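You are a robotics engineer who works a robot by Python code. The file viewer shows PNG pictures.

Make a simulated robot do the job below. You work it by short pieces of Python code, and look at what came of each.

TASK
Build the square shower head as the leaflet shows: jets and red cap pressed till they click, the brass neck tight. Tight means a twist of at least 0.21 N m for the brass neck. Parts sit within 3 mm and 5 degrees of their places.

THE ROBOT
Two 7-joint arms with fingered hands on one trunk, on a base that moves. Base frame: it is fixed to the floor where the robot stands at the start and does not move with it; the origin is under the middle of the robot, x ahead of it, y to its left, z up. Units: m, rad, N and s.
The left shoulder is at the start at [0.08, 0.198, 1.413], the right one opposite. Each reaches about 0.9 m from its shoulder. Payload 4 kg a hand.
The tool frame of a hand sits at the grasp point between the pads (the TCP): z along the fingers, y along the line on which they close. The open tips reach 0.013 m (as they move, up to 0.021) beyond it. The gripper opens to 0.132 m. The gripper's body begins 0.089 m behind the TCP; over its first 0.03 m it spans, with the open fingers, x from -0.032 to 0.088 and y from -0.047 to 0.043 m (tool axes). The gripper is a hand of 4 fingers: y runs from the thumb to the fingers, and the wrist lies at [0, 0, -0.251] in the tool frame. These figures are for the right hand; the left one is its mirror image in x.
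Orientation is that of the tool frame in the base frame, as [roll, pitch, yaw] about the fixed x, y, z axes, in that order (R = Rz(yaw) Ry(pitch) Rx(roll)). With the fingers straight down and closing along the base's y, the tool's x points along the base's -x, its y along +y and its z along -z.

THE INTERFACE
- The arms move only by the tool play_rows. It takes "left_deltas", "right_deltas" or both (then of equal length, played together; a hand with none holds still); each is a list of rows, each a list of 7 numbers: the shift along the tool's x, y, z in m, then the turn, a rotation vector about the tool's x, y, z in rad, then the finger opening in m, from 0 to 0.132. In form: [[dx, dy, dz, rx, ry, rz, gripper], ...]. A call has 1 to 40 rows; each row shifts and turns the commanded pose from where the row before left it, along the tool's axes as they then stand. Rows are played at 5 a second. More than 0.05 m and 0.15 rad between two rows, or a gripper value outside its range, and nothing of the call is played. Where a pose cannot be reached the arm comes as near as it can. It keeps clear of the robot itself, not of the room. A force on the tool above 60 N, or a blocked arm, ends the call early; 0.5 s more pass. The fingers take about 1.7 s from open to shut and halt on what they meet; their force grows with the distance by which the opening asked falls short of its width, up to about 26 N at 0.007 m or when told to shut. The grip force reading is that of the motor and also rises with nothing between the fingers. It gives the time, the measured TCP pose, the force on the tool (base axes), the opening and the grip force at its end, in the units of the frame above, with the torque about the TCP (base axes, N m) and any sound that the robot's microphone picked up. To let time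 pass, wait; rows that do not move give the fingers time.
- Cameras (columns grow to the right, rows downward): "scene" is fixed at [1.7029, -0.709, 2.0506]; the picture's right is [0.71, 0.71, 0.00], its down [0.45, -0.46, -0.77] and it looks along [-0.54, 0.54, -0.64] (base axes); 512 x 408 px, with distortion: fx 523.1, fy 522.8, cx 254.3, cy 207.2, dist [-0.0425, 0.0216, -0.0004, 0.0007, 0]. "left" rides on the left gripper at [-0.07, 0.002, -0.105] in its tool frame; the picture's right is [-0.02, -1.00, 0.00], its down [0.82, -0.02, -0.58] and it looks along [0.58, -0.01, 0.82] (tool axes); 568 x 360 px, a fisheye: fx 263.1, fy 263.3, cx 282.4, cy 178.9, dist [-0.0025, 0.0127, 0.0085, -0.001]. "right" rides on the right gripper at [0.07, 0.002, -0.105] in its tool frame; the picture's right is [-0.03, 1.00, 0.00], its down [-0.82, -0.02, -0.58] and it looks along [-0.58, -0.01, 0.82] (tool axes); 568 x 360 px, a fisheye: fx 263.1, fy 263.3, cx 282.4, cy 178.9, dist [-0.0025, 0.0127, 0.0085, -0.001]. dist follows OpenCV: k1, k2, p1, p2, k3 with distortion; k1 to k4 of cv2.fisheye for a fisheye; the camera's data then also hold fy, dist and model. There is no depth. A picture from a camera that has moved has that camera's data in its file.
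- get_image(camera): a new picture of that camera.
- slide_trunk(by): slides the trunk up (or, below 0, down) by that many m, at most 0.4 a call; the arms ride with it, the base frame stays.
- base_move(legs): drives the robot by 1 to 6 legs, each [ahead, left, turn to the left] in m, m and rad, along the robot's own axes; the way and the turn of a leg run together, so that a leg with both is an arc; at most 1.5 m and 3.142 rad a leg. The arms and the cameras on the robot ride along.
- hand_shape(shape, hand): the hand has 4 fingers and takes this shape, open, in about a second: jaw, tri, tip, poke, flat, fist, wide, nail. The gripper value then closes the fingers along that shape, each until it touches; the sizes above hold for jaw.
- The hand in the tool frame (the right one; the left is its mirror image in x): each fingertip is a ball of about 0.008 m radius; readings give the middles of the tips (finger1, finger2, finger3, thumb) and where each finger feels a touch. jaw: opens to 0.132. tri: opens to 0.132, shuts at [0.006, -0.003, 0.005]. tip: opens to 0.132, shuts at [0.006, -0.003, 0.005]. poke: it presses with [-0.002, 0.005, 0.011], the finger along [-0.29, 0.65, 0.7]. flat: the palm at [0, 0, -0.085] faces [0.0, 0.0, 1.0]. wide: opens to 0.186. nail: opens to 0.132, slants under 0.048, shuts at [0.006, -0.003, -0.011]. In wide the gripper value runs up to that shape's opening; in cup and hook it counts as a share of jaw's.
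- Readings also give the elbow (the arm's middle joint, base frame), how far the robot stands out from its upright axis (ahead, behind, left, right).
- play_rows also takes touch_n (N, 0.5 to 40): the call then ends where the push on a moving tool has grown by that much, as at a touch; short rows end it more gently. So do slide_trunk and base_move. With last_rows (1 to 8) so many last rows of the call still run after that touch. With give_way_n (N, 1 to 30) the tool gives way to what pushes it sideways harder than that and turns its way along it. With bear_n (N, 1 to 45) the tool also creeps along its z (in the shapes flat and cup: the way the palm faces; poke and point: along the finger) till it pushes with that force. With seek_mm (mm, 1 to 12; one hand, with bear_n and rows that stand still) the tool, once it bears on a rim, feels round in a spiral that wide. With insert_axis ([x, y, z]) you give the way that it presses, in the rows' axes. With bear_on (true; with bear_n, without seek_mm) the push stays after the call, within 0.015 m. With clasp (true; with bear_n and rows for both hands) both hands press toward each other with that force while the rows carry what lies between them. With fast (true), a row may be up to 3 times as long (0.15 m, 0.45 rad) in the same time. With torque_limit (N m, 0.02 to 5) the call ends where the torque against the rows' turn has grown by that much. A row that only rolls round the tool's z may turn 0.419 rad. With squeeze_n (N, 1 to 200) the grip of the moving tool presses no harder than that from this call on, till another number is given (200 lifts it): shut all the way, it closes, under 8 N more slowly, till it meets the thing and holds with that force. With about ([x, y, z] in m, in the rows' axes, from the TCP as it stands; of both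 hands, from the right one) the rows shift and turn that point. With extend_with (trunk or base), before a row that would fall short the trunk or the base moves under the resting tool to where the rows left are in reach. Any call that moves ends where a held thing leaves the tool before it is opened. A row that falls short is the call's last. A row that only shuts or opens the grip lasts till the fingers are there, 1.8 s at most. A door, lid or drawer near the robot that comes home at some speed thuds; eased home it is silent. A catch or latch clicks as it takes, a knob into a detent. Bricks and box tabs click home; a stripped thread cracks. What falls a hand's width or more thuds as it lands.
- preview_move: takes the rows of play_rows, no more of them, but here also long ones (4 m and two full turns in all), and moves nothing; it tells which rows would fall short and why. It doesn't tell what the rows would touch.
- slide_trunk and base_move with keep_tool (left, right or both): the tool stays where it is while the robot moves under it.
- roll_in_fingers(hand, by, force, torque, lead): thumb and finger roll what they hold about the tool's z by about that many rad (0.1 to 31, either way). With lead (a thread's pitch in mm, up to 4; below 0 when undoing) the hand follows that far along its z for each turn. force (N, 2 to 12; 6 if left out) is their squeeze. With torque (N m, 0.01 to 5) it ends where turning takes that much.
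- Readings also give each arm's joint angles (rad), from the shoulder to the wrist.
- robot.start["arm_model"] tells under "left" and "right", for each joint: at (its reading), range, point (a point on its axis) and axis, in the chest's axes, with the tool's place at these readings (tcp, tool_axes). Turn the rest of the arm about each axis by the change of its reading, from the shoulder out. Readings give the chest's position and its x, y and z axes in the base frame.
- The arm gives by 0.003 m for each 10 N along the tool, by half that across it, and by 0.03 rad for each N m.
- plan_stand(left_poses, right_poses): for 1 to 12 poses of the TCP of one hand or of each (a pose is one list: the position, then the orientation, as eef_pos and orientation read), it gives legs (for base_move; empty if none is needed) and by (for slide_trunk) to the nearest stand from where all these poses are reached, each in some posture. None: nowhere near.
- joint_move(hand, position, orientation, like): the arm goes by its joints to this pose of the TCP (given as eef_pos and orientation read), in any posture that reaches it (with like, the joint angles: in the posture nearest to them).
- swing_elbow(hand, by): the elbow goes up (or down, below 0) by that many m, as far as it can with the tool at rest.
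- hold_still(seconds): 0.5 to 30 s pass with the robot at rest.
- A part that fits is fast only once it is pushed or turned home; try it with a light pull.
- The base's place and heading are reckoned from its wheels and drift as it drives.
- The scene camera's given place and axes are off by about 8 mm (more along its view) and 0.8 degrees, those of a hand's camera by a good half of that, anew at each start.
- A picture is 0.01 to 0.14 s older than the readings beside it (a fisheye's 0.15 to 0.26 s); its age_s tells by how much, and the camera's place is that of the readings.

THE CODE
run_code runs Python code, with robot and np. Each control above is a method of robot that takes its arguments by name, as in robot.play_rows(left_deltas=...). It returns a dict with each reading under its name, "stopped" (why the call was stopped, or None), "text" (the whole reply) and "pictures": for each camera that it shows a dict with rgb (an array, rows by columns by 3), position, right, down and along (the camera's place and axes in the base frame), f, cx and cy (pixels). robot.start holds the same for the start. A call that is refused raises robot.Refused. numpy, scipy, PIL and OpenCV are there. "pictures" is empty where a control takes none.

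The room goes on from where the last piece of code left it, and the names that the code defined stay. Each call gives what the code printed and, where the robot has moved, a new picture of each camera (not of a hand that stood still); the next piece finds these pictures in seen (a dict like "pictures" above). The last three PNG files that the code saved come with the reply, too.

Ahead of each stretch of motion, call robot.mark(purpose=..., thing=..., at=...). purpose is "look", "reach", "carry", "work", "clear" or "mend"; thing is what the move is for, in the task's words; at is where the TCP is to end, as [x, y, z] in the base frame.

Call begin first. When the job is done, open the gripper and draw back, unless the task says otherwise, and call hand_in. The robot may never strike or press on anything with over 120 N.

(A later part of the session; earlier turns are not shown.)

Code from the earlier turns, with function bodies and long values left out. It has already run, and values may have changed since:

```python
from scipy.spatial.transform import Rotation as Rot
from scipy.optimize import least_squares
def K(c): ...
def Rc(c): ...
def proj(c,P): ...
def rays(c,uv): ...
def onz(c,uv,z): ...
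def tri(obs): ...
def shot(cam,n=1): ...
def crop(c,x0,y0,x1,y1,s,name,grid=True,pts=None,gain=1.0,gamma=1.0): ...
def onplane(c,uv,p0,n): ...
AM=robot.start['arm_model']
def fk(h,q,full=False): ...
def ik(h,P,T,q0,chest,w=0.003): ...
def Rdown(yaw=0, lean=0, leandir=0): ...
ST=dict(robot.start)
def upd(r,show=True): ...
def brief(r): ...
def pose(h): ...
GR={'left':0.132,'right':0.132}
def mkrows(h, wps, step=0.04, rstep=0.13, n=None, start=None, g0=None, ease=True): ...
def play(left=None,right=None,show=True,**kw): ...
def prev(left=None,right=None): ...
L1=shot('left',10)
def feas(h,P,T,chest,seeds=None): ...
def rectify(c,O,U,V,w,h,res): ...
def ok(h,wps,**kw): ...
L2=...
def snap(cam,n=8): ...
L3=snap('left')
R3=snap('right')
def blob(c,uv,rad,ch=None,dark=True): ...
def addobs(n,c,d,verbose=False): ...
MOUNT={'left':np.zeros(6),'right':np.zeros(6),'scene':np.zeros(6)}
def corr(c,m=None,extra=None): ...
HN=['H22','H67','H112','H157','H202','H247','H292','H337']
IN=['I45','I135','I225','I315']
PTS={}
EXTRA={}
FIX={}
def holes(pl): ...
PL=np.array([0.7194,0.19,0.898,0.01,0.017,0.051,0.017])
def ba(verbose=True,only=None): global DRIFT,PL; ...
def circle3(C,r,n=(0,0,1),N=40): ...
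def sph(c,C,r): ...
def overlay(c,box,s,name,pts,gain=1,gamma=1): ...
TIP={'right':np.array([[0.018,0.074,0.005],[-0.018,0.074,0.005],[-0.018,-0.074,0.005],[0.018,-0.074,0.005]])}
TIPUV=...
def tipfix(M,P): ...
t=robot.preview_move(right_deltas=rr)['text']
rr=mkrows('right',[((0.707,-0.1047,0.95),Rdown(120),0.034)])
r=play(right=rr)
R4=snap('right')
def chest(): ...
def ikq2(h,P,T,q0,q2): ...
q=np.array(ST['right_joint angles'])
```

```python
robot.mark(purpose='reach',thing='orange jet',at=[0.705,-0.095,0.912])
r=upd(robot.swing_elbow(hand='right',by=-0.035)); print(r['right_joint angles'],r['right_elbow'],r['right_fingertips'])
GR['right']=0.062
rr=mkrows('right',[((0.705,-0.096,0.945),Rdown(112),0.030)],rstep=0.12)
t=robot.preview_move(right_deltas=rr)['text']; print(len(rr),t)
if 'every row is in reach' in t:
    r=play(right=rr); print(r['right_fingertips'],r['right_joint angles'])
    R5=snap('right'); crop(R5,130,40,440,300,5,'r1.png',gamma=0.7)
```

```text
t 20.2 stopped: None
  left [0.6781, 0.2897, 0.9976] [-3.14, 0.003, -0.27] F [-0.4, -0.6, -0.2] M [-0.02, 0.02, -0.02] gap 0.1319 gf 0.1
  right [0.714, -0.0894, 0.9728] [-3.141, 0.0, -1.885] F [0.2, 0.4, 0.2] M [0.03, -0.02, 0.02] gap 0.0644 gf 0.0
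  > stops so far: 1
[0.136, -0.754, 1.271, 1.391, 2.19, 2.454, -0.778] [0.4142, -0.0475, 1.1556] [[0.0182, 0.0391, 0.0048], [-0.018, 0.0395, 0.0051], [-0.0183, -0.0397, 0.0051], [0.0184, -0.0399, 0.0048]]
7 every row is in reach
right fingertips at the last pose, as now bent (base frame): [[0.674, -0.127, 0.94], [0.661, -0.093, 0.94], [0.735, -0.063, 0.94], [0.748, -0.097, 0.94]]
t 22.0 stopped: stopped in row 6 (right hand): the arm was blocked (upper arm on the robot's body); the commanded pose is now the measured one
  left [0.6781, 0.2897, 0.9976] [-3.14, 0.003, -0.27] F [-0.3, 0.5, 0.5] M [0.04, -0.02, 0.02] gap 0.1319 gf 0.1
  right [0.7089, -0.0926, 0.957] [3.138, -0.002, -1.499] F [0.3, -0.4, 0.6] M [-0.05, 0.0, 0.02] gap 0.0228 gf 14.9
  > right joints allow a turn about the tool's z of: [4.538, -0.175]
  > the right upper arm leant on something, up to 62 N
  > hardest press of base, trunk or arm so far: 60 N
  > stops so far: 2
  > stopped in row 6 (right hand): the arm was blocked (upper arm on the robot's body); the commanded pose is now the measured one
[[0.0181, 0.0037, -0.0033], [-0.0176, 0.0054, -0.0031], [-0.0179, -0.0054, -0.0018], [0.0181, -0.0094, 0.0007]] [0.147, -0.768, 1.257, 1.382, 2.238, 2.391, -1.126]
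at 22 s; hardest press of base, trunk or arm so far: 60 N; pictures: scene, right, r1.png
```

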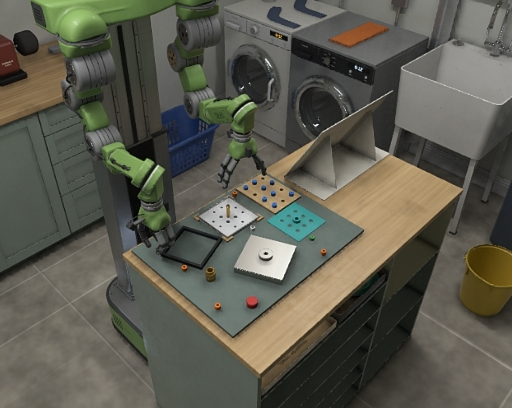

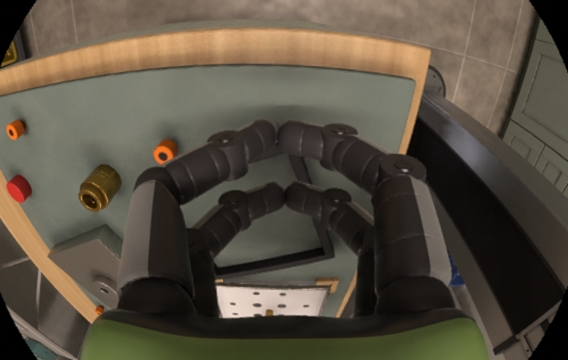

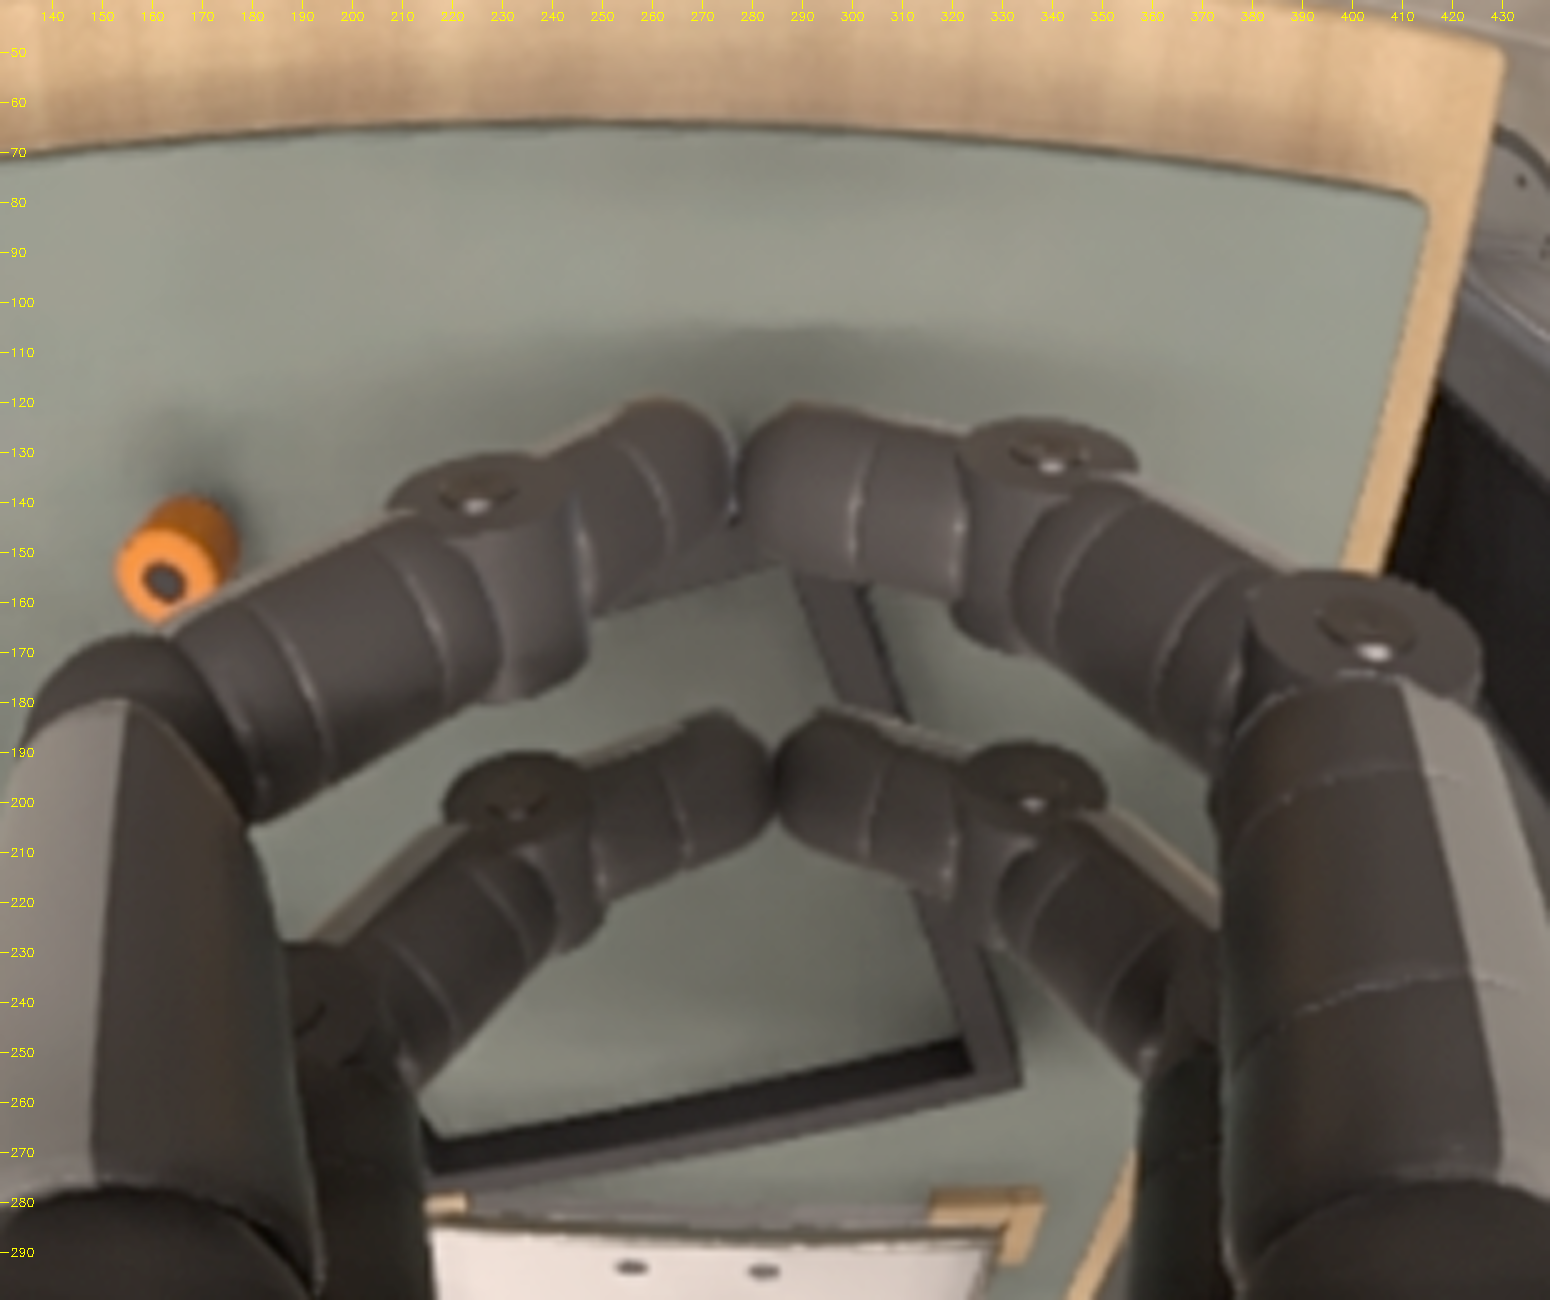

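```python
print(r['text'])
S4=shot('scene',10); R5b=snap('right')
crop(S4,100,170,300,330,7,'s1.png')
crop(R5b,0,20,440,330,3,'r1.png',gamma=0.7)
print(onz(corr(R5b),(162.3,156),0.9098))
```

```text
t: 22.0
left_eef_pos: [0.6781, 0.2897, 0.9976]
left_orientation: [-3.14, 0.003, -0.27]
left_contact_force: [-0.3, 0.5, 0.5]
left_moment: [0.04, -0.02, 0.02]
left_finger_gap: 0.1319
left_grip_force: 0.1
left_shape: jaw
left_fingertips: [[-0.0179, 0.0729, 0.0046], [0.0177, 0.0735, 0.0054], [0.0178, -0.0739, 0.0052], [-0.0182, -0.0744, 0.0057]]
left_joint angles: [-0.216, -0.738, 1.108, 1.691, 1.307, -2.876, -0.309]
left_elbow: [0.4015, 0.3507, 1.1374]
right_eef_pos: [0.7089, -0.0926, 0.957]
right_orientation: [3.138, -0.002, -1.499]
right_contact_force: [0.3, -0.4, 0.6]
right_moment: [-0.05, 0.0, 0.02]
right_finger_gap: 0.0228
right_grip_force: 14.9
right_shape: tip
right_fingertips: [[0.0181, 0.0037, -0.0033], [-0.0176, 0.0054, -0.0031], [-0.0179, -0.0054, -0.0018], [0.0181, -0.0094, 0.0007]]
right_joint angles: [0.147, -0.768, 1.257, 1.382, 2.238, 2.391, -1.126]
right_elbow: [0.4098, -0.0482, 1.1544]
right joints allow a turn about the tool's z of: [4.538, -0.175]
the right upper arm leant on something, up to 62 N
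trunk travel left (down, up): [-0.814, 0.026]
robot x, y, heading: [0.3385, 0.149, -0.006]
stands out: [0.435, 0.275, 0.286, 0.336]
chest position: [0.3379, 0.1502, 1.4044]
chest axes: [[1.0, -0.0043, -0.0009], [0.0043, 1.0, 0.0001], [0.0009, -0.0001, 1.0]]
hardest press of base, trunk or arm so far: 60 N
stops so far: 2
stopped in row 6 (right hand): the arm was blocked (upper arm on the robot's body); the commanded pose is now the measured one
[[ 0.79873841 -0.06785328  0.9098    ]]
at 22 s; hardest press of base, trunk or arm so far: 60 N; pictures: s1.png, r1.png
```

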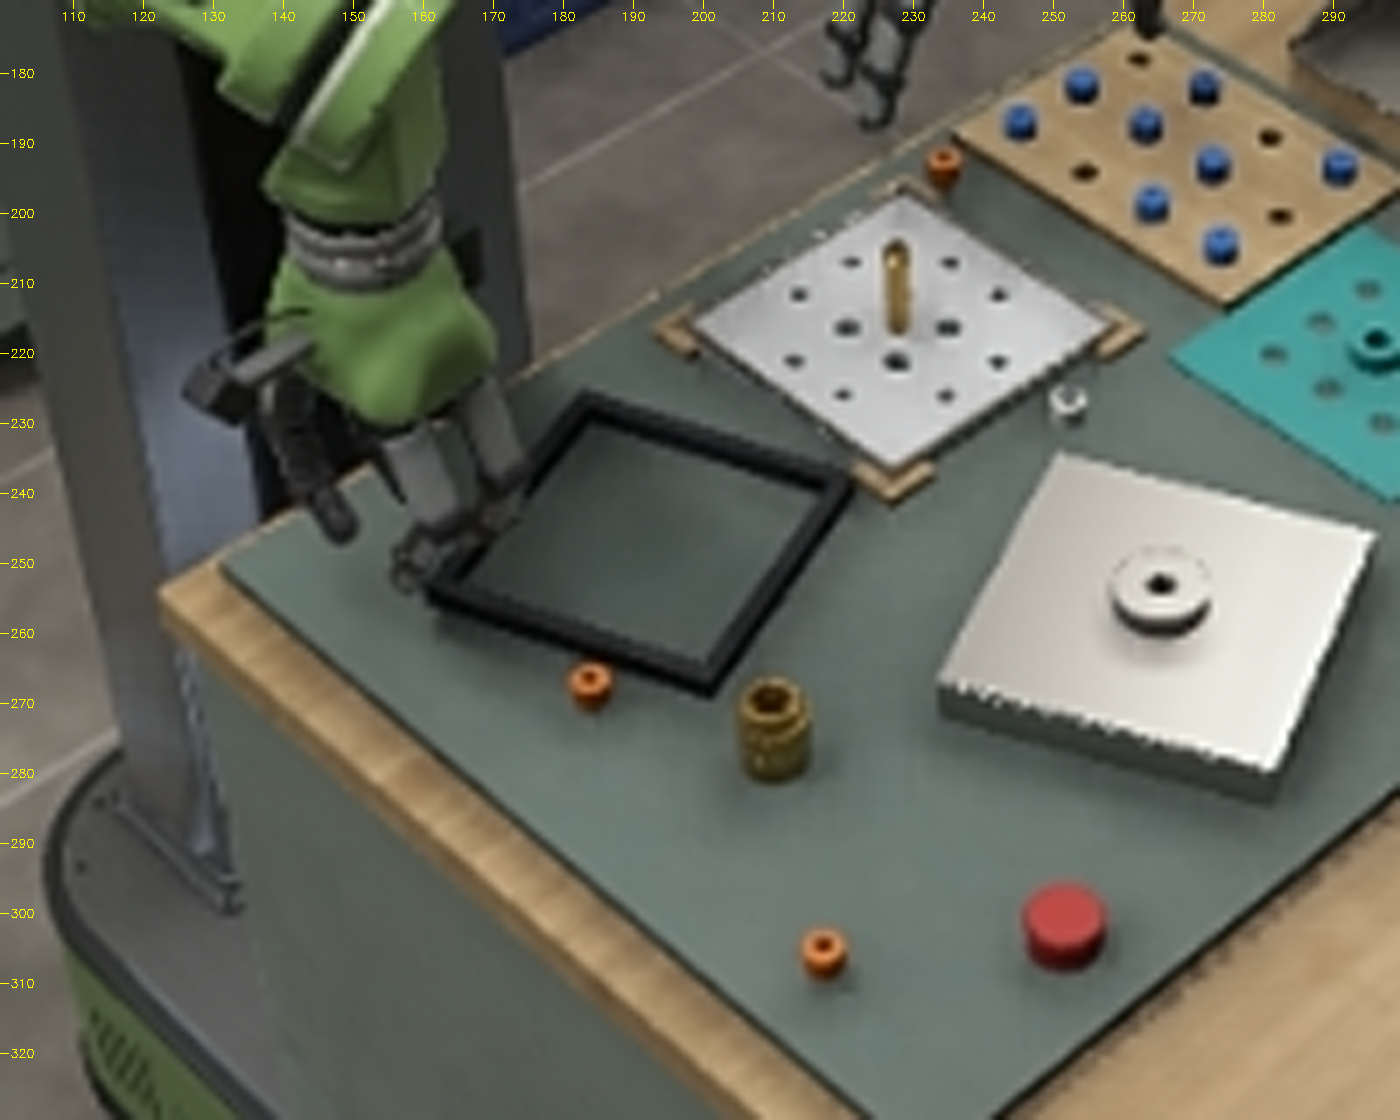

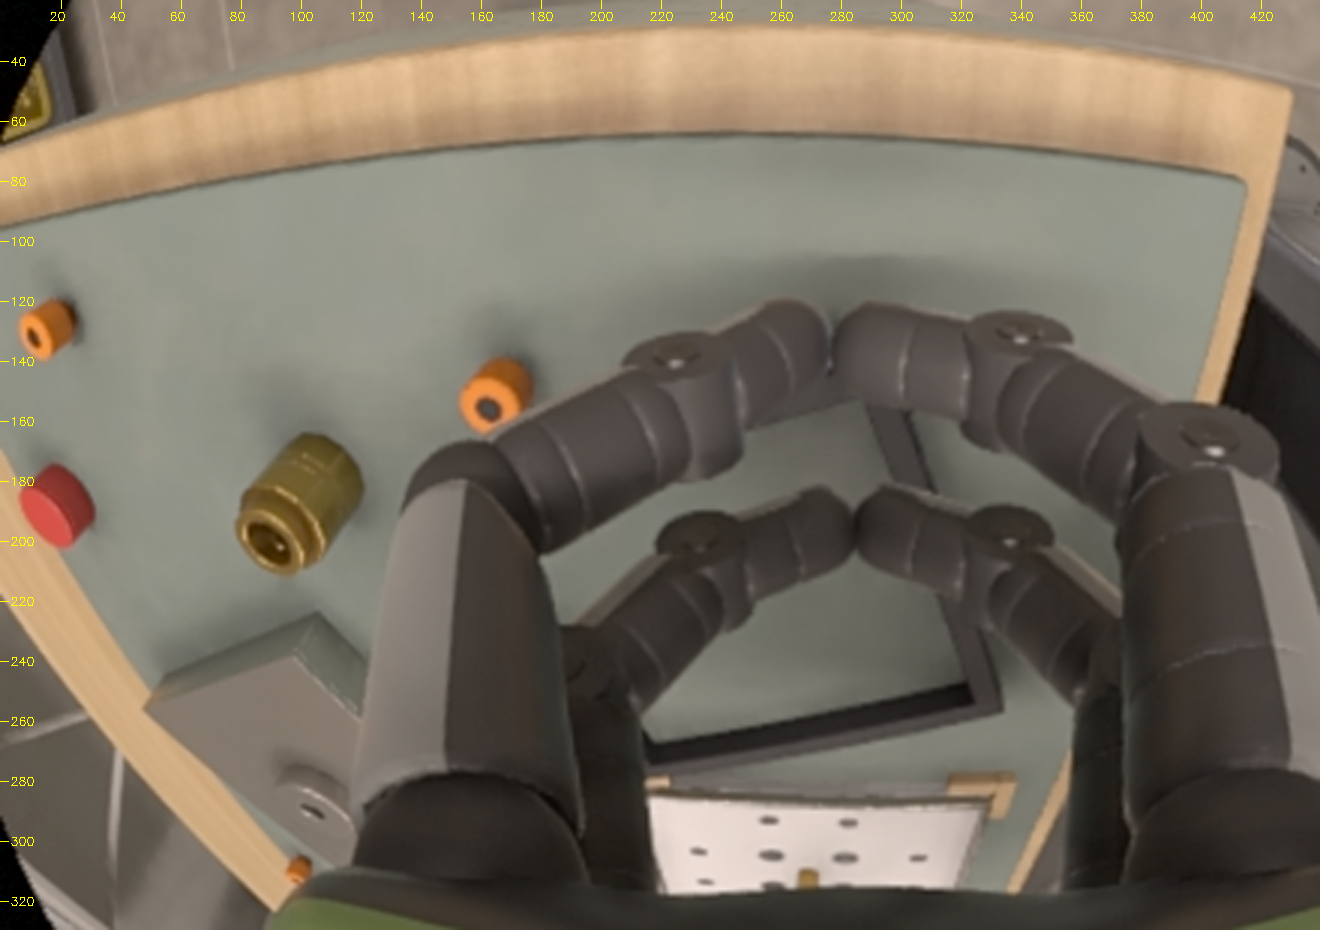

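```python
r=upd(robot.hold_still(seconds=0.5)); print(r['text'])
R6=snap('right'); crop(R6,130,60,440,300,4,'r1.png',gamma=0.7)
```

```text
t 22.9 stopped: None
  left [0.6782, 0.2897, 0.9976] [-3.14, 0.003, -0.27] F [0.7, 0.8, -0.1] M [0.0, 0.01, -0.01] gap 0.1319 gf 0.1
  right [0.709, -0.0926, 0.957] [3.138, -0.002, -1.499] F [0.5, -0.9, -0.3] M [0.02, 0.0, 0.0] gap 0.0325 gf 0.1
  > left_mean force: [-0.01, 0.04, 0.39]
  > right_mean force: [-0.21, 0.26, -0.01]
  > hardest press of base, trunk or arm so far: 60 N
  > stops so far: 2
t: 22.9
left_eef_pos: [0.6782, 0.2897, 0.9976]
left_orientation: [-3.14, 0.003, -0.27]
left_contact_force: [0.7, 0.8, -0.1]
left_mean force: [-0.01, 0.04, 0.39]
left_moment: [0.0, 0.01, -0.01]
left_finger_gap: 0.1319
left_grip_force: 0.1
left_shape: jaw
left_fingertips: [[-0.0179, 0.0729, 0.0046], [0.0177, 0.0735, 0.0054], [0.0178, -0.0739, 0.0052], [-0.0182, -0.0744, 0.0057]]
left_joint angles: [-0.218, -0.738, 1.11, 1.691, 1.307, -2.876, -0.309]
left_elbow: [0.4003, 0.3521, 1.1358]
right_eef_pos: [0.709, -0.0926, 0.957]
right_orientation: [3.138, -0.002, -1.499]
right_contact_force: [0.5, -0.9, -0.3]
right_mean force: [-0.21, 0.26, -0.01]
right_moment: [0.02, 0.0, 0.0]
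right_finger_gap: 0.0325
right_grip_force: 0.1
right_shape: tip
right_fingertips: [[0.0177, 0.0254, 0.0051], [-0.0185, 0.0243, 0.0049], [-0.0172, -0.0247, 0.0042], [0.018, -0.0237, 0.0049]]
right_joint angles: [0.147, -0.768, 1.258, 1.382, 2.238, 2.391, -1.126]
right_elbow: [0.4098, -0.0482, 1.1544]
trunk travel left (down, up): [-0.814, 0.026]
robot x, y, heading: [0.3385, 0.149, -0.006]
stands out: [0.439, 0.275, 0.286, 0.336]
chest position: [0.3379, 0.1501, 1.4041]
chest axes: [[1.0, -0.0043, -0.0009], [0.0043, 1.0, 0.0001], [0.0009, -0.0001, 1.0]]
hardest press of base, trunk or arm so far: 60 N
stops so far: 2
at 23 s; hardest press of base, trunk or arm so far: 60 N; pictures: scene, r1.png
```

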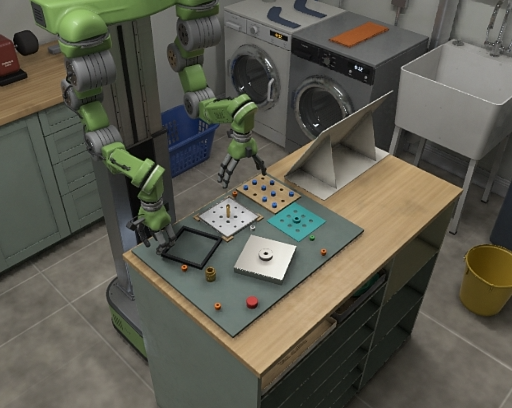

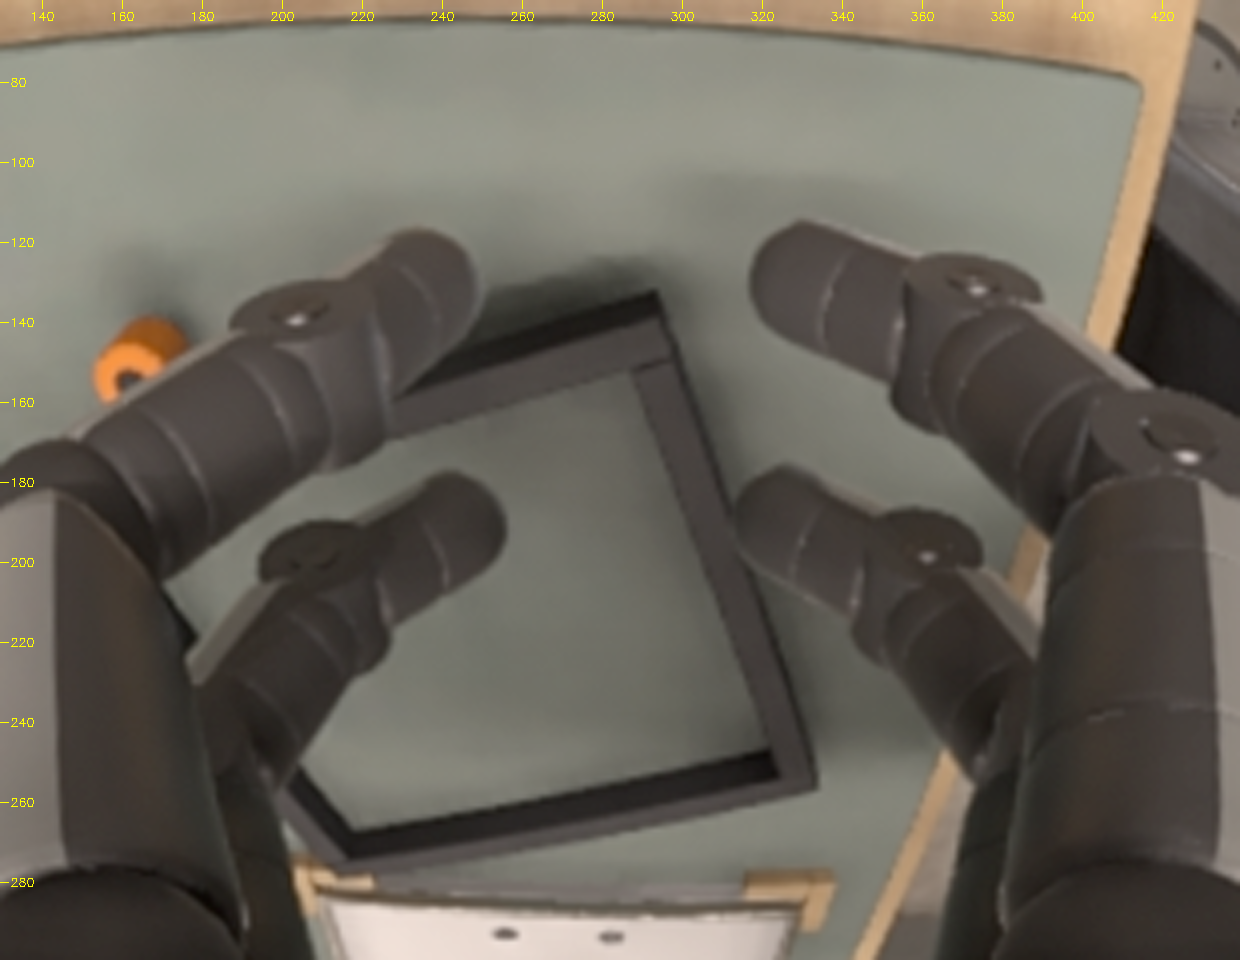

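```python
def intool(c,uv,x):
    cc=corr(c); n=c['T'][:,0]; P=onplane(cc,uv,c['P']+n*x,n); return (P-c['P'])@c['T']
for nm,uv,x in (('f1 dip',(371.5,130.5),0.028),('f1 pip',(424,166),0.030),('f2 dip',(360,195.5),-0.008),('th dip',(205,137),0.028),('f3 dip',(208,199),-0.008),('f1 tip',(331,130),0.018),('th tip',(234,131),0.018),('f2 tip',(326,189),-0.018),('f3 tip',(243,190.5),-0.018)):
    print(nm,intool(R6,uv,x).round(4))
# sizes from overlays
cR=corr(R3,None,EXTRA['R3']); cL=corr(L3,None,EXTRA['L3'])
def cyl(c,C,prof,N=36):
    return np.vstack([proj(c,circle3([C[0],C[1],z],r,N=N)) for r,z in prof])
c2=corr(L2,None,EXTRA['L2'])
overlay(R5b,(0,100,200,240),7,'r1.png',np.vstack([cyl(corr(R5b),(0.7987,-0.0679),[(0.0085,0.9098),(0.0085,0.8978)]),cyl(corr(R5b),PTS['o2'],[(0.0085,0.9098),(0.0085,0.8978)],20)]),gamma=0.7)
overlay(L3,(230,30,430,180),7,'l1.png',np.vstack([cyl(cL,PTS[k],[(0.008,0.912),(0.008,0.9003)]) for k in ('b11','b12','b22','b31','b32')]+[cyl(cL,PTS['o4'],[(0.0085,0.9098)])]),gamma=0.8)
```

```text
f1 dip [[ 0.028   0.0384 -0.0188]]
f1 pip [[ 0.03    0.0478 -0.0491]]
f2 dip [[-0.008   0.0387 -0.017 ]]
th dip [[ 0.028  -0.03   -0.0212]]
f3 dip [[-0.008  -0.0366 -0.017 ]]
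f1 tip [[0.018  0.0252 0.0028]]
th tip [[ 0.018  -0.0232  0.0047]]
f2 tip [[-0.018   0.0247  0.0018]]
f3 tip [[-0.018  -0.0223  0.0022]]
at 23 s; hardest press of base, trunk or arm so far: 60 N; pictures: r1.png, l1.png
```

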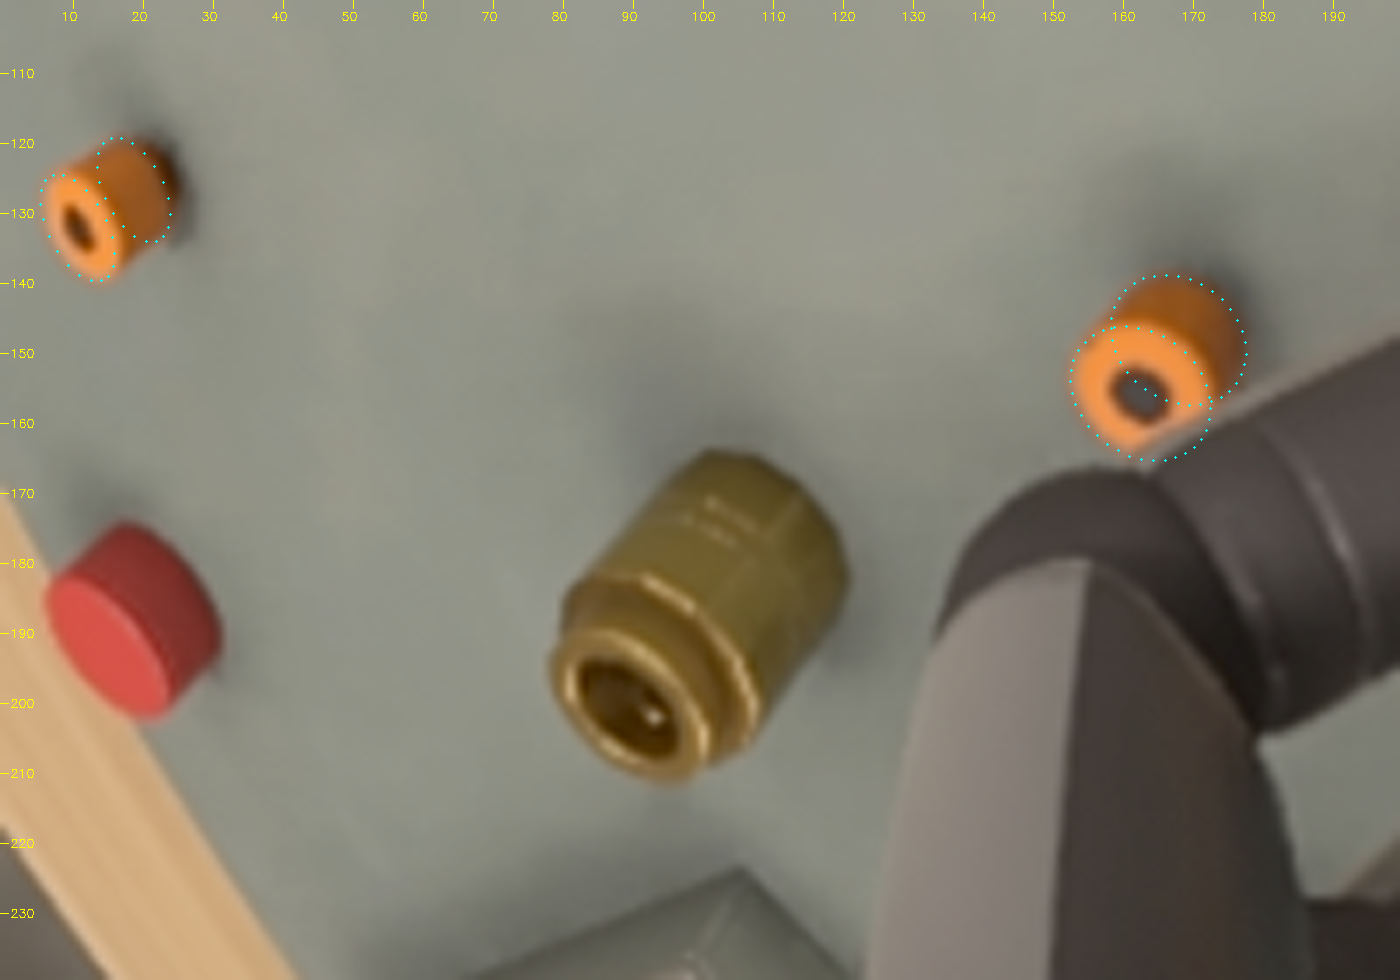

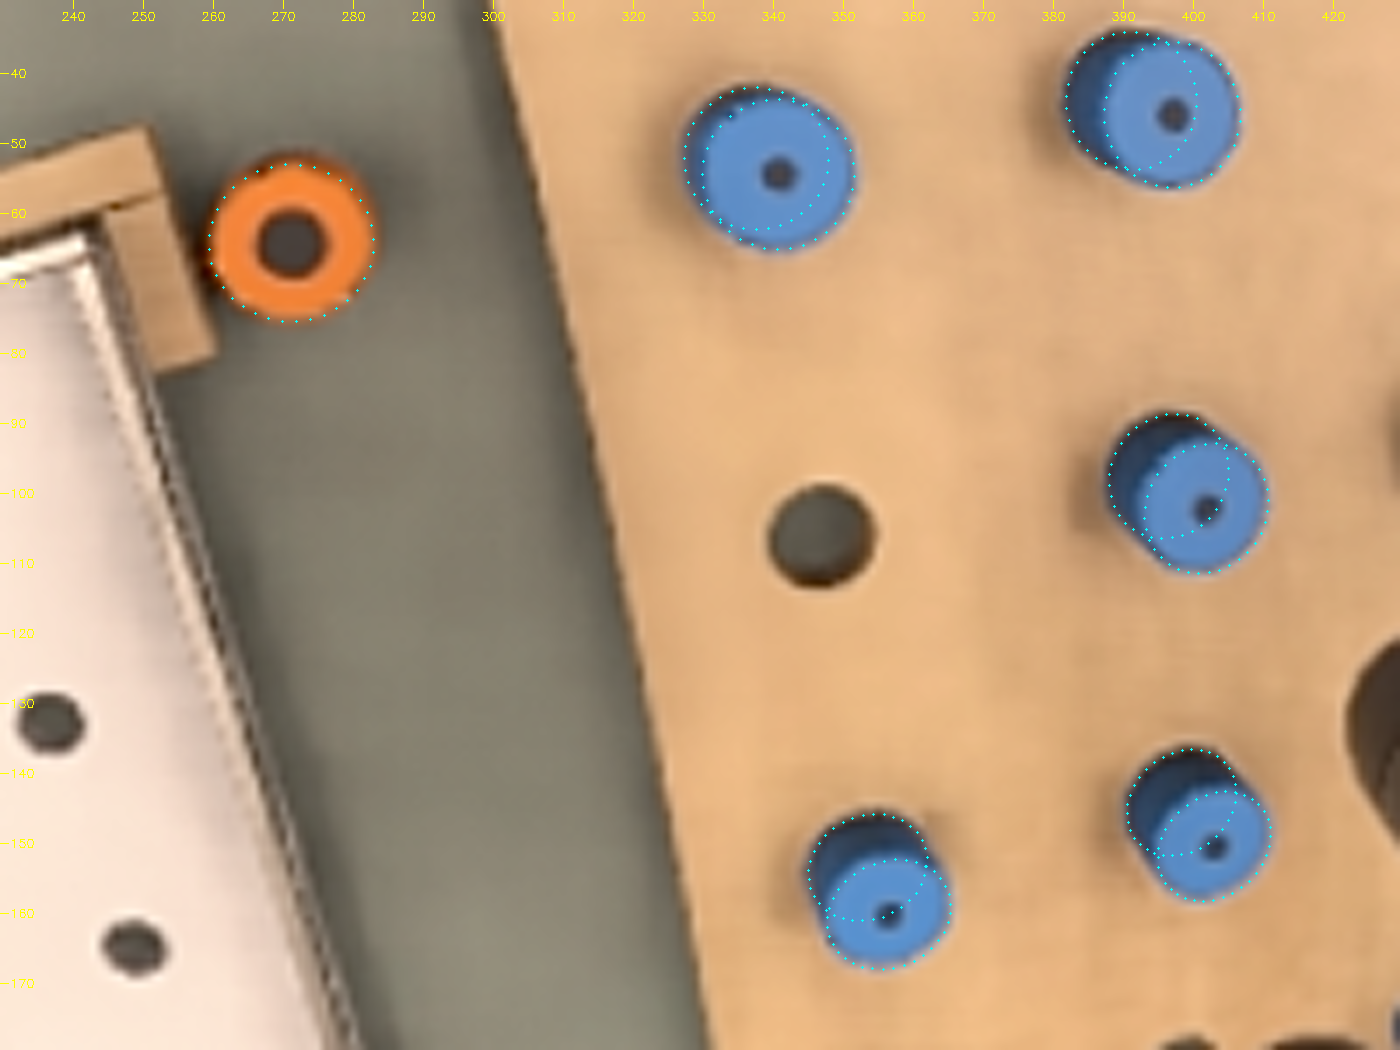

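```python
c1=corr(L1,None,EXTRA['L1'])
def sq(C,hw,z,yaw=0,N=14):
    t=np.linspace(-1,1,N); p=np.vstack([np.c_[t,0*t+1],np.c_[t,0*t-1],np.c_[0*t+1,t],np.c_[0*t-1,t]])*hw
    R=np.array([[np.cos(yaw),-np.sin(yaw)],[np.sin(yaw),np.cos(yaw)]]); p=p@R.T+np.array(C[:2]); return np.c_[p,np.full(len(p),z)]
print('rim corner -x+y',tri([(cL,(241.3,63)),(cR,(545.7,153.5))]))
print('rim corner +x+y',tri([(cL,(288,208.5)),(cR,(481.5,232.3))]))
print('rim corner -x-y',tri([(cL,(98,120)),(cR,(487,107.5))]))
print('jig corner -x+y',tri([(cL,(250.3,47.5)),(cR,(550,148.5))]))
print('jig corner -x-y',tri([(cL,(90.3,113)),(cR,(484,94))]))
crop(L3,200,30,310,110,12,'l1.png'); crop(R3,455,85,568,250,9,'r1.png'); crop(R5b,200,265,350,325,10,'r2.png')
```

```text
rim corner -x+y (array([0.64268467, 0.26307969, 0.90297976]), [array([-0. , -0.1]), array([-0.,  0.])])
rim corner +x+y (array([0.79199501, 0.26337482, 0.90102344]), [array([-0.2, -0.7]), array([-0.1,  0.5])])
rim corner -x-y (array([0.64412117, 0.1134367 , 0.90301312]), [array([-0.1, -0.1]), array([-0.1,  0.1])])
jig corner -x+y (array([0.63331549, 0.2723964 , 0.89889473]), [array([-0.1, -0.1]), array([-0. ,  0.1])])
jig corner -x-y (array([0.63461318, 0.10434398, 0.89882511]), [array([-0.2, -0.4]), array([-0.2,  0.4])])
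at 23 s; hardest press of base, trunk or arm so far: 60 N; pictures: l1.png, r1.png, r2.png
```

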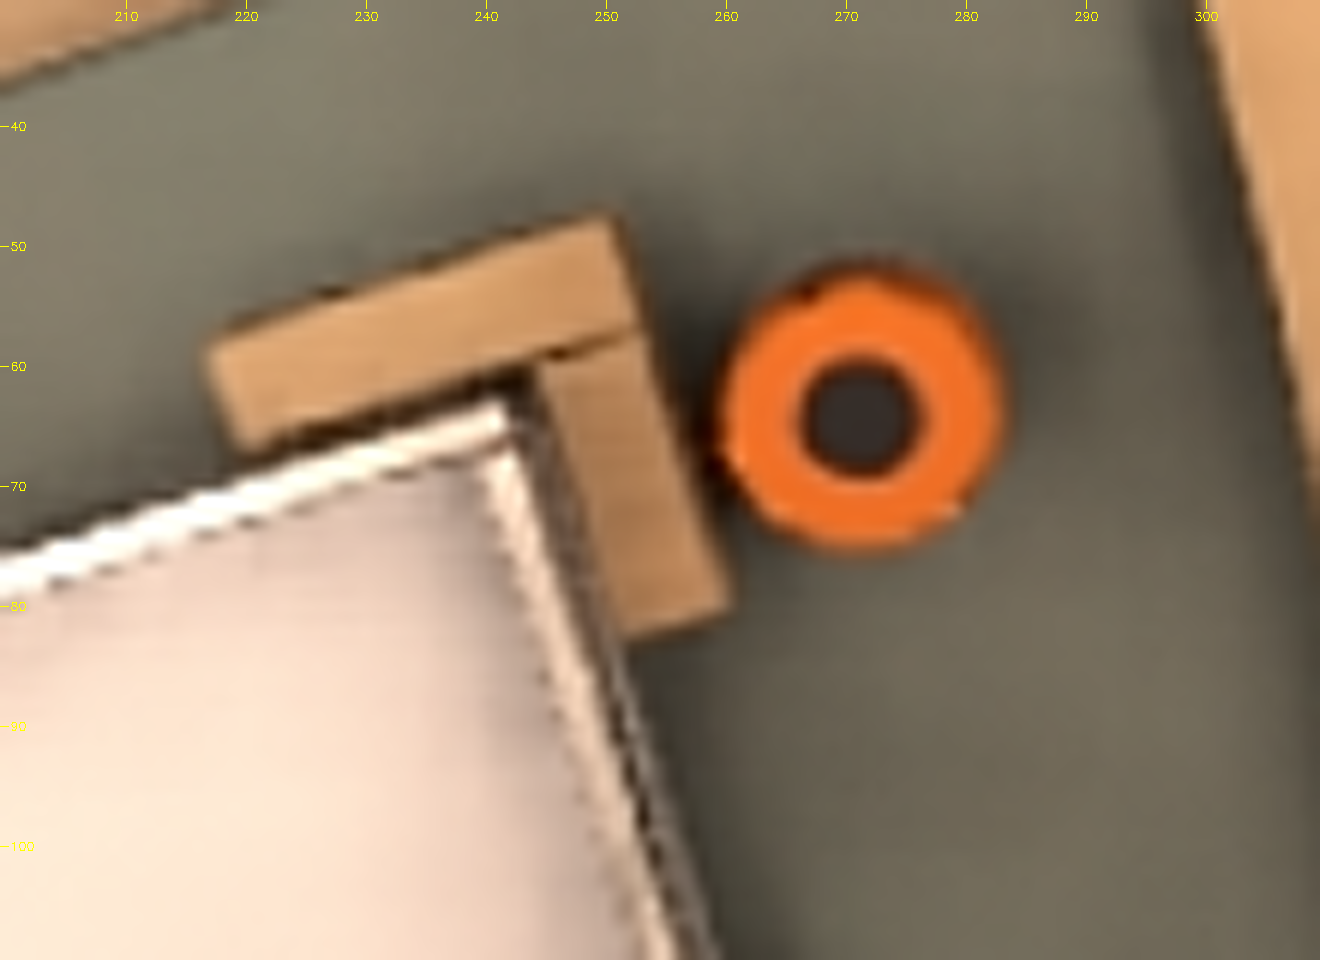

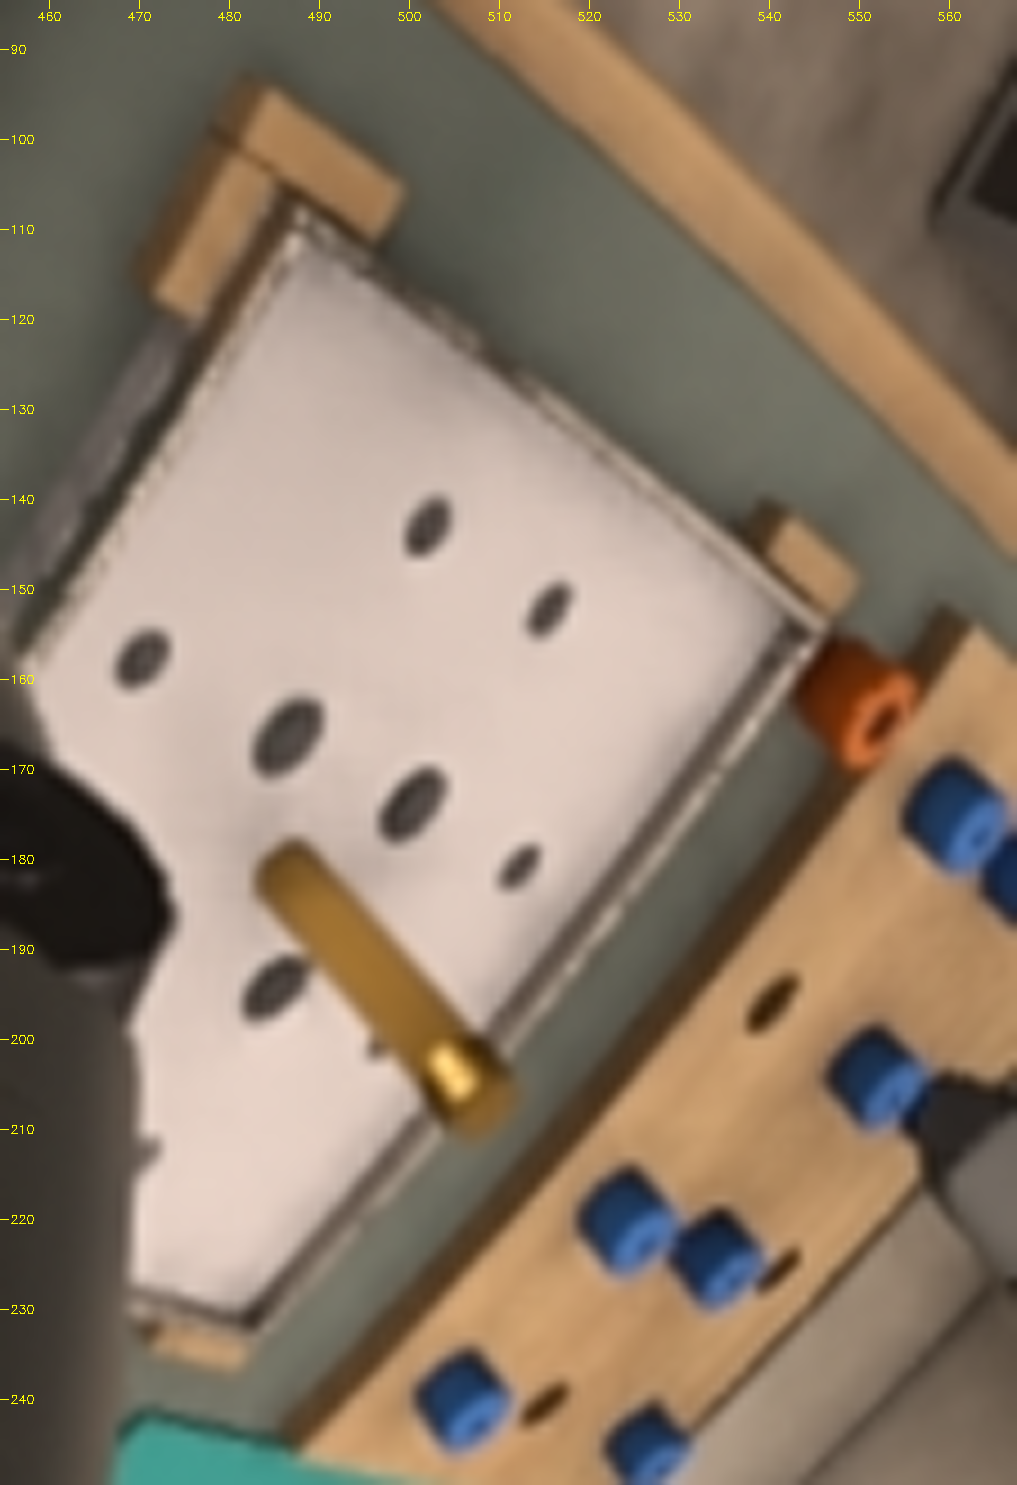

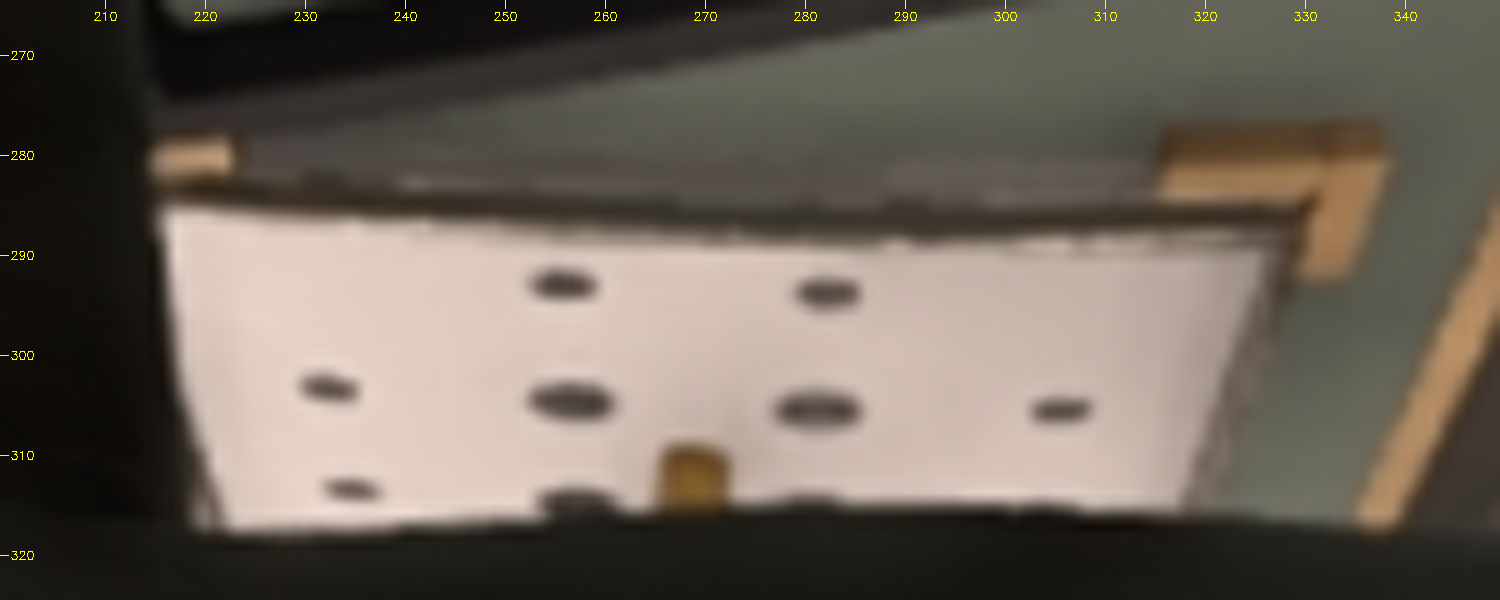

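```python
SG={'right':1,'left':-1}
def Tg(h,psi,al): return Rdown(psi-180 if h=='right' else psi,al,psi+180)
def PIN(h): return np.array([0.018*SG[h],0,0.005])
def tcp(h,G,T): return np.array(G,float)-T@PIN(h)
def fingers(h,P,T,g,gi=None):
    out=[]
    for xs,gg in ((SG[h],g),(-SG[h],g if gi is None else gi)):
        for s in(1,-1):
            nodes=np.array([[0,gg/2+0.008,0.005,0.008],[0,gg/2+0.022,-0.018,0.0105],[0,gg/2+0.031,-0.049,0.013],[0,0.042,-0.09,0.015]])
            for a,b in zip(nodes[:-1],nodes[1:]):
                for u in np.linspace(0,1,6):
                    n=a+(b-a)*u; out.append([0.018*xs,s*n[1],n[2],n[3]])
    for x in (0.04,0.06,0.075):
        for y in(-0.02,0,0.02): out.append([x*SG[h],y,-0.102,0.015])
    out=np.array(out); return out[:,:3]@T.T+P,out[:,3]
def clear(S,cyls,boxes=()):
    X,r=S; best=(1,None)
    for nm,(cx,cy,R,zt) in cyls.items():
        dr=np.maximum(np.hypot(X[:,0]-cx,X[:,1]-cy)-R,0); dz=np.maximum(X[:,2]-zt,0); d=(np.hypot(dr,dz)-r).min()
        if d<best[0]: best=(d,nm)
    for nm,(x0,x1,y0,y1,zt) in boxes:
        dx=np.maximum(np.maximum(x0-X[:,0],X[:,0]-x1),0); dy=np.maximum(np.maximum(y0-X[:,1],X[:,1]-y1),0); dz=np.maximum(X[:,2]-zt,0)
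        d=(np.sqrt(dx*dx+dy*dy+dz*dz)-r).min()
        if d<best[0]: best=(d,nm)
    return best
def plate_obst(filled):
    H=holes(PL); cx,cy,cz=PL[:3]
    cy_={'stud':(cx,cy,0.005,cz+0.05)}
    for k in filled: cy_[k]=(H[k][0],H[k][1],0.0085,cz+0.012)
    bx=[('rim',(cx-0.075,cx+0.075,cy+0.072,cy+0.075,cz+0.005)),('rim',(cx-0.075,cx+0.075,cy-0.075,cy-0.072,cz+0.005)),('rim',(cx+0.072,cx+0.075,cy-0.075,cy+0.075,cz+0.005)),('rim',(cx-0.075,cx-0.072,cy-0.075,cy+0.075,cz+0.005))]
    return cy_,bx
def scan(h,k,filled,al,gopen=0.025,step=15):
    H=holes(PL); cy_,bx=plate_obst([f for f in filled if f!=k]); s=[]
    for psi in range(0,360,step):
        T=Tg(h,psi,al); P=tcp(h,H[k]+[0,0,0.009],T)
        d=min(clear(fingers(h,P,T,g,gi),cy_,bx) for g,gi in ((0.016,0.008),(gopen,gopen)))
        s.append('%d:%.0f'%(psi,d[0]*1000))
    return ' '.join(s)
for al in (0,20):
    print('lean',al)
    for k in IN: print(k,scan('left',k,IN,al))
    for k in HN: print(k,scan('left',k,IN+HN,al))
```

```text
lean 0
I45 0:-6 15:-8 30:-8 45:-5 60:-8 75:-8 90:-6 105:-8 120:-8 135:-10 150:-8 165:-4 180:-6 195:-4 210:1 225:7 240:1 255:-4 270:-6 285:-4 300:-8 315:-10 330:-8 345:-8
I135 0:-6 15:-4 30:-8 45:-10 60:-8 75:-8 90:-6 105:-8 120:-8 135:-5 150:-8 165:-8 180:-6 195:-8 210:-8 225:-10 240:-8 255:-4 270:-6 285:-4 300:1 315:7 330:1 345:-4
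I225 0:-6 15:-4 30:1 45:7 60:1 75:-4 90:-6 105:-4 120:-8 135:-10 150:-8 165:-8 180:-6 195:-8 210:-8 225:-5 240:-8 255:-8 270:-6 285:-8 300:-8 315:-10 330:-8 345:-4
I315 0:-6 15:-8 30:-8 45:-10 60:-8 75:-4 90:-6 105:-4 120:1 135:7 150:1 165:-4 180:-6 195:-4 210:-8 225:-10 240:-8 255:-8 270:-6 285:-8 300:-8 315:-5 330:-8 345:-8
H22 0:-6 15:-8 30:-8 45:-5 60:-11 75:-9 90:-6 105:-8 120:-8 135:-5 150:-4 165:-4 180:-6 195:-4 210:-4 225:-2 240:-3 255:-4 270:-6 285:-8 300:-6 315:-5 330:-12 345:-8
H67 0:-6 15:-9 30:-12 45:-5 60:-8 75:-8 90:-6 105:-8 120:-12 135:-5 150:-6 165:-8 180:-6 195:-4 210:-3 225:-2 240:-4 255:-4 270:-6 285:-4 300:-4 315:-5 330:-8 345:-8
H112 0:-6 15:-8 30:-6 45:-5 60:-12 75:-8 90:-6 105:-8 120:-8 135:-5 150:-11 165:-9 180:-6 195:-8 210:-8 225:-5 240:-4 255:-4 270:-6 285:-4 300:-4 315:-2 330:-3 345:-4
H157 0:-6 15:-4 30:-4 45:-5 60:-8 75:-8 90:-6 105:-9 120:-12 135:-5 150:-8 165:-8 180:-6 195:-8 210:-12 225:-5 240:-6 255:-8 270:-6 285:-4 300:-3 315:-2 330:-4 345:-4
H202 0:-6 15:-4 30:-4 45:-2 60:-3 75:-4 90:-6 105:-8 120:-6 135:-5 150:-12 165:-8 180:-6 195:-8 210:-8 225:-5 240:-11 255:-9 270:-6 285:-8 300:-8 315:-5 330:-4 345:-4
H247 0:-6 15:-4 30:-3 45:-2 60:-4 75:-4 90:-6 105:-4 120:-4 135:-5 150:-8 165:-8 180:-6 195:-9 210:-12 225:-5 240:-8 255:-8 270:-6 285:-8 300:-12 315:-5 330:-6 345:-8
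H292 0:-6 15:-8 30:-8 45:-5 60:-4 75:-4 90:-6 105:-4 120:-4 135:-2 150:-3 165:-4 180:-6 195:-8 210:-6 225:-5 240:-12 255:-8 270:-6 285:-8 300:-8 315:-5 330:-11 345:-9
H337 0:-6 15:-8 30:-12 45:-5 60:-6 75:-8 90:-6 105:-4 120:-3 135:-2 150:-4 165:-4 180:-6 195:-4 210:-4 225:-5 240:-8 255:-8 270:-6 285:-9 300:-12 315:-5 330:-8 345:-8
lean 20
I45 0:-6 15:-3 30:-1 45:1 60:-1 75:-3 90:-6 105:-5 120:-6 135:-10 150:-10 165:-6 180:-6 195:-5 210:-1 225:5 240:-1 255:-5 270:-6 285:-6 300:-10 315:-10 330:-6 345:-5
I135 0:-6 15:-6 30:-10 45:-10 60:-6 75:-5 90:-6 105:-3 120:-1 135:1 150:-1 165:-3 180:-6 195:-5 210:-6 225:-10 240:-10 255:-6 270:-6 285:-5 300:-1 315:5 330:-1 345:-5
I225 0:-6 15:-5 30:-1 45:5 60:-1 75:-5 90:-6 105:-6 120:-10 135:-10 150:-6 165:-5 180:-6 195:-3 210:-1 225:1 240:-1 255:-3 270:-6 285:-5 300:-6 315:-10 330:-10 345:-6
I315 0:-6 15:-5 30:-6 45:-10 60:-10 75:-6 90:-6 105:-5 120:-1 135:5 150:-1 165:-5 180:-6 195:-6 210:-10 225:-10 240:-6 255:-5 270:-6 285:-3 300:-1 315:1 330:-1 345:-3
H22 0:-6 15:-3 30:1 45:-0 60:-3 75:-6 90:-6 105:-5 120:-4 135:-6 150:2 165:-3 180:-6 195:-5 210:-1 225:-0 240:-3 255:-5 270:-7 285:-4 300:-3 315:-5 330:-4 345:-5
H67 0:-6 15:-6 30:-3 45:-0 60:1 75:-3 90:-6 105:-5 120:-4 135:-5 150:-3 165:-4 180:-7 195:-5 210:-3 225:-0 240:-1 255:-5 270:-6 285:-3 300:3 315:-6 330:-4 345:-5
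H112 0:-7 15:-4 30:-3 45:-5 60:-4 75:-5 90:-6 105:-3 120:1 135:-0 150:-3 165:-6 180:-6 195:-5 210:-4 225:-6 240:2 255:-3 270:-6 285:-5 300:-1 315:-0 330:-3 345:-5
H157 0:-6 15:-3 30:3 45:-6 60:-4 75:-5 90:-6 105:-6 120:-3 135:-0 150:1 165:-3 180:-6 195:-5 210:-4 225:-5 240:-3 255:-4 270:-7 285:-5 300:-3 315:-0 330:-1 345:-5
H202 0:-6 15:-5 30:-1 45:-0 60:-3 75:-5 90:-7 105:-4 120:-3 135:-5 150:-4 165:-5 180:-6 195:-3 210:1 225:-0 240:-3 255:-6 270:-6 285:-5 300:-4 315:-6 330:2 345:-3
H247 0:-7 15:-5 30:-3 45:-0 60:-1 75:-5 90:-6 105:-3 120:3 135:-6 150:-4 165:-5 180:-6 195:-6 210:-3 225:-0 240:1 255:-3 270:-6 285:-5 300:-4 315:-5 330:-3 345:-4
H292 0:-6 15:-5 30:-4 45:-6 60:2 75:-3 90:-6 105:-5 120:-1 135:-0 150:-3 165:-5 180:-7 195:-4 210:-3 225:-5 240:-4 255:-5 270:-6 285:-3 300:1 315:-0 330:-3 345:-6
H337 0:-6 15:-5 30:-4 45:-5 60:-3 75:-4 90:-7 105:-5 120:-3 135:-0 150:-1 165:-5 180:-6 195:-3 210:3 225:-6 240:-4 255:-5 270:-6 285:-6 300:-3 315:-0 330:1 345:-3
at 23 s; hardest press of base, trunk or arm so far: 60 N; pictures: none, as the robot has not moved
```

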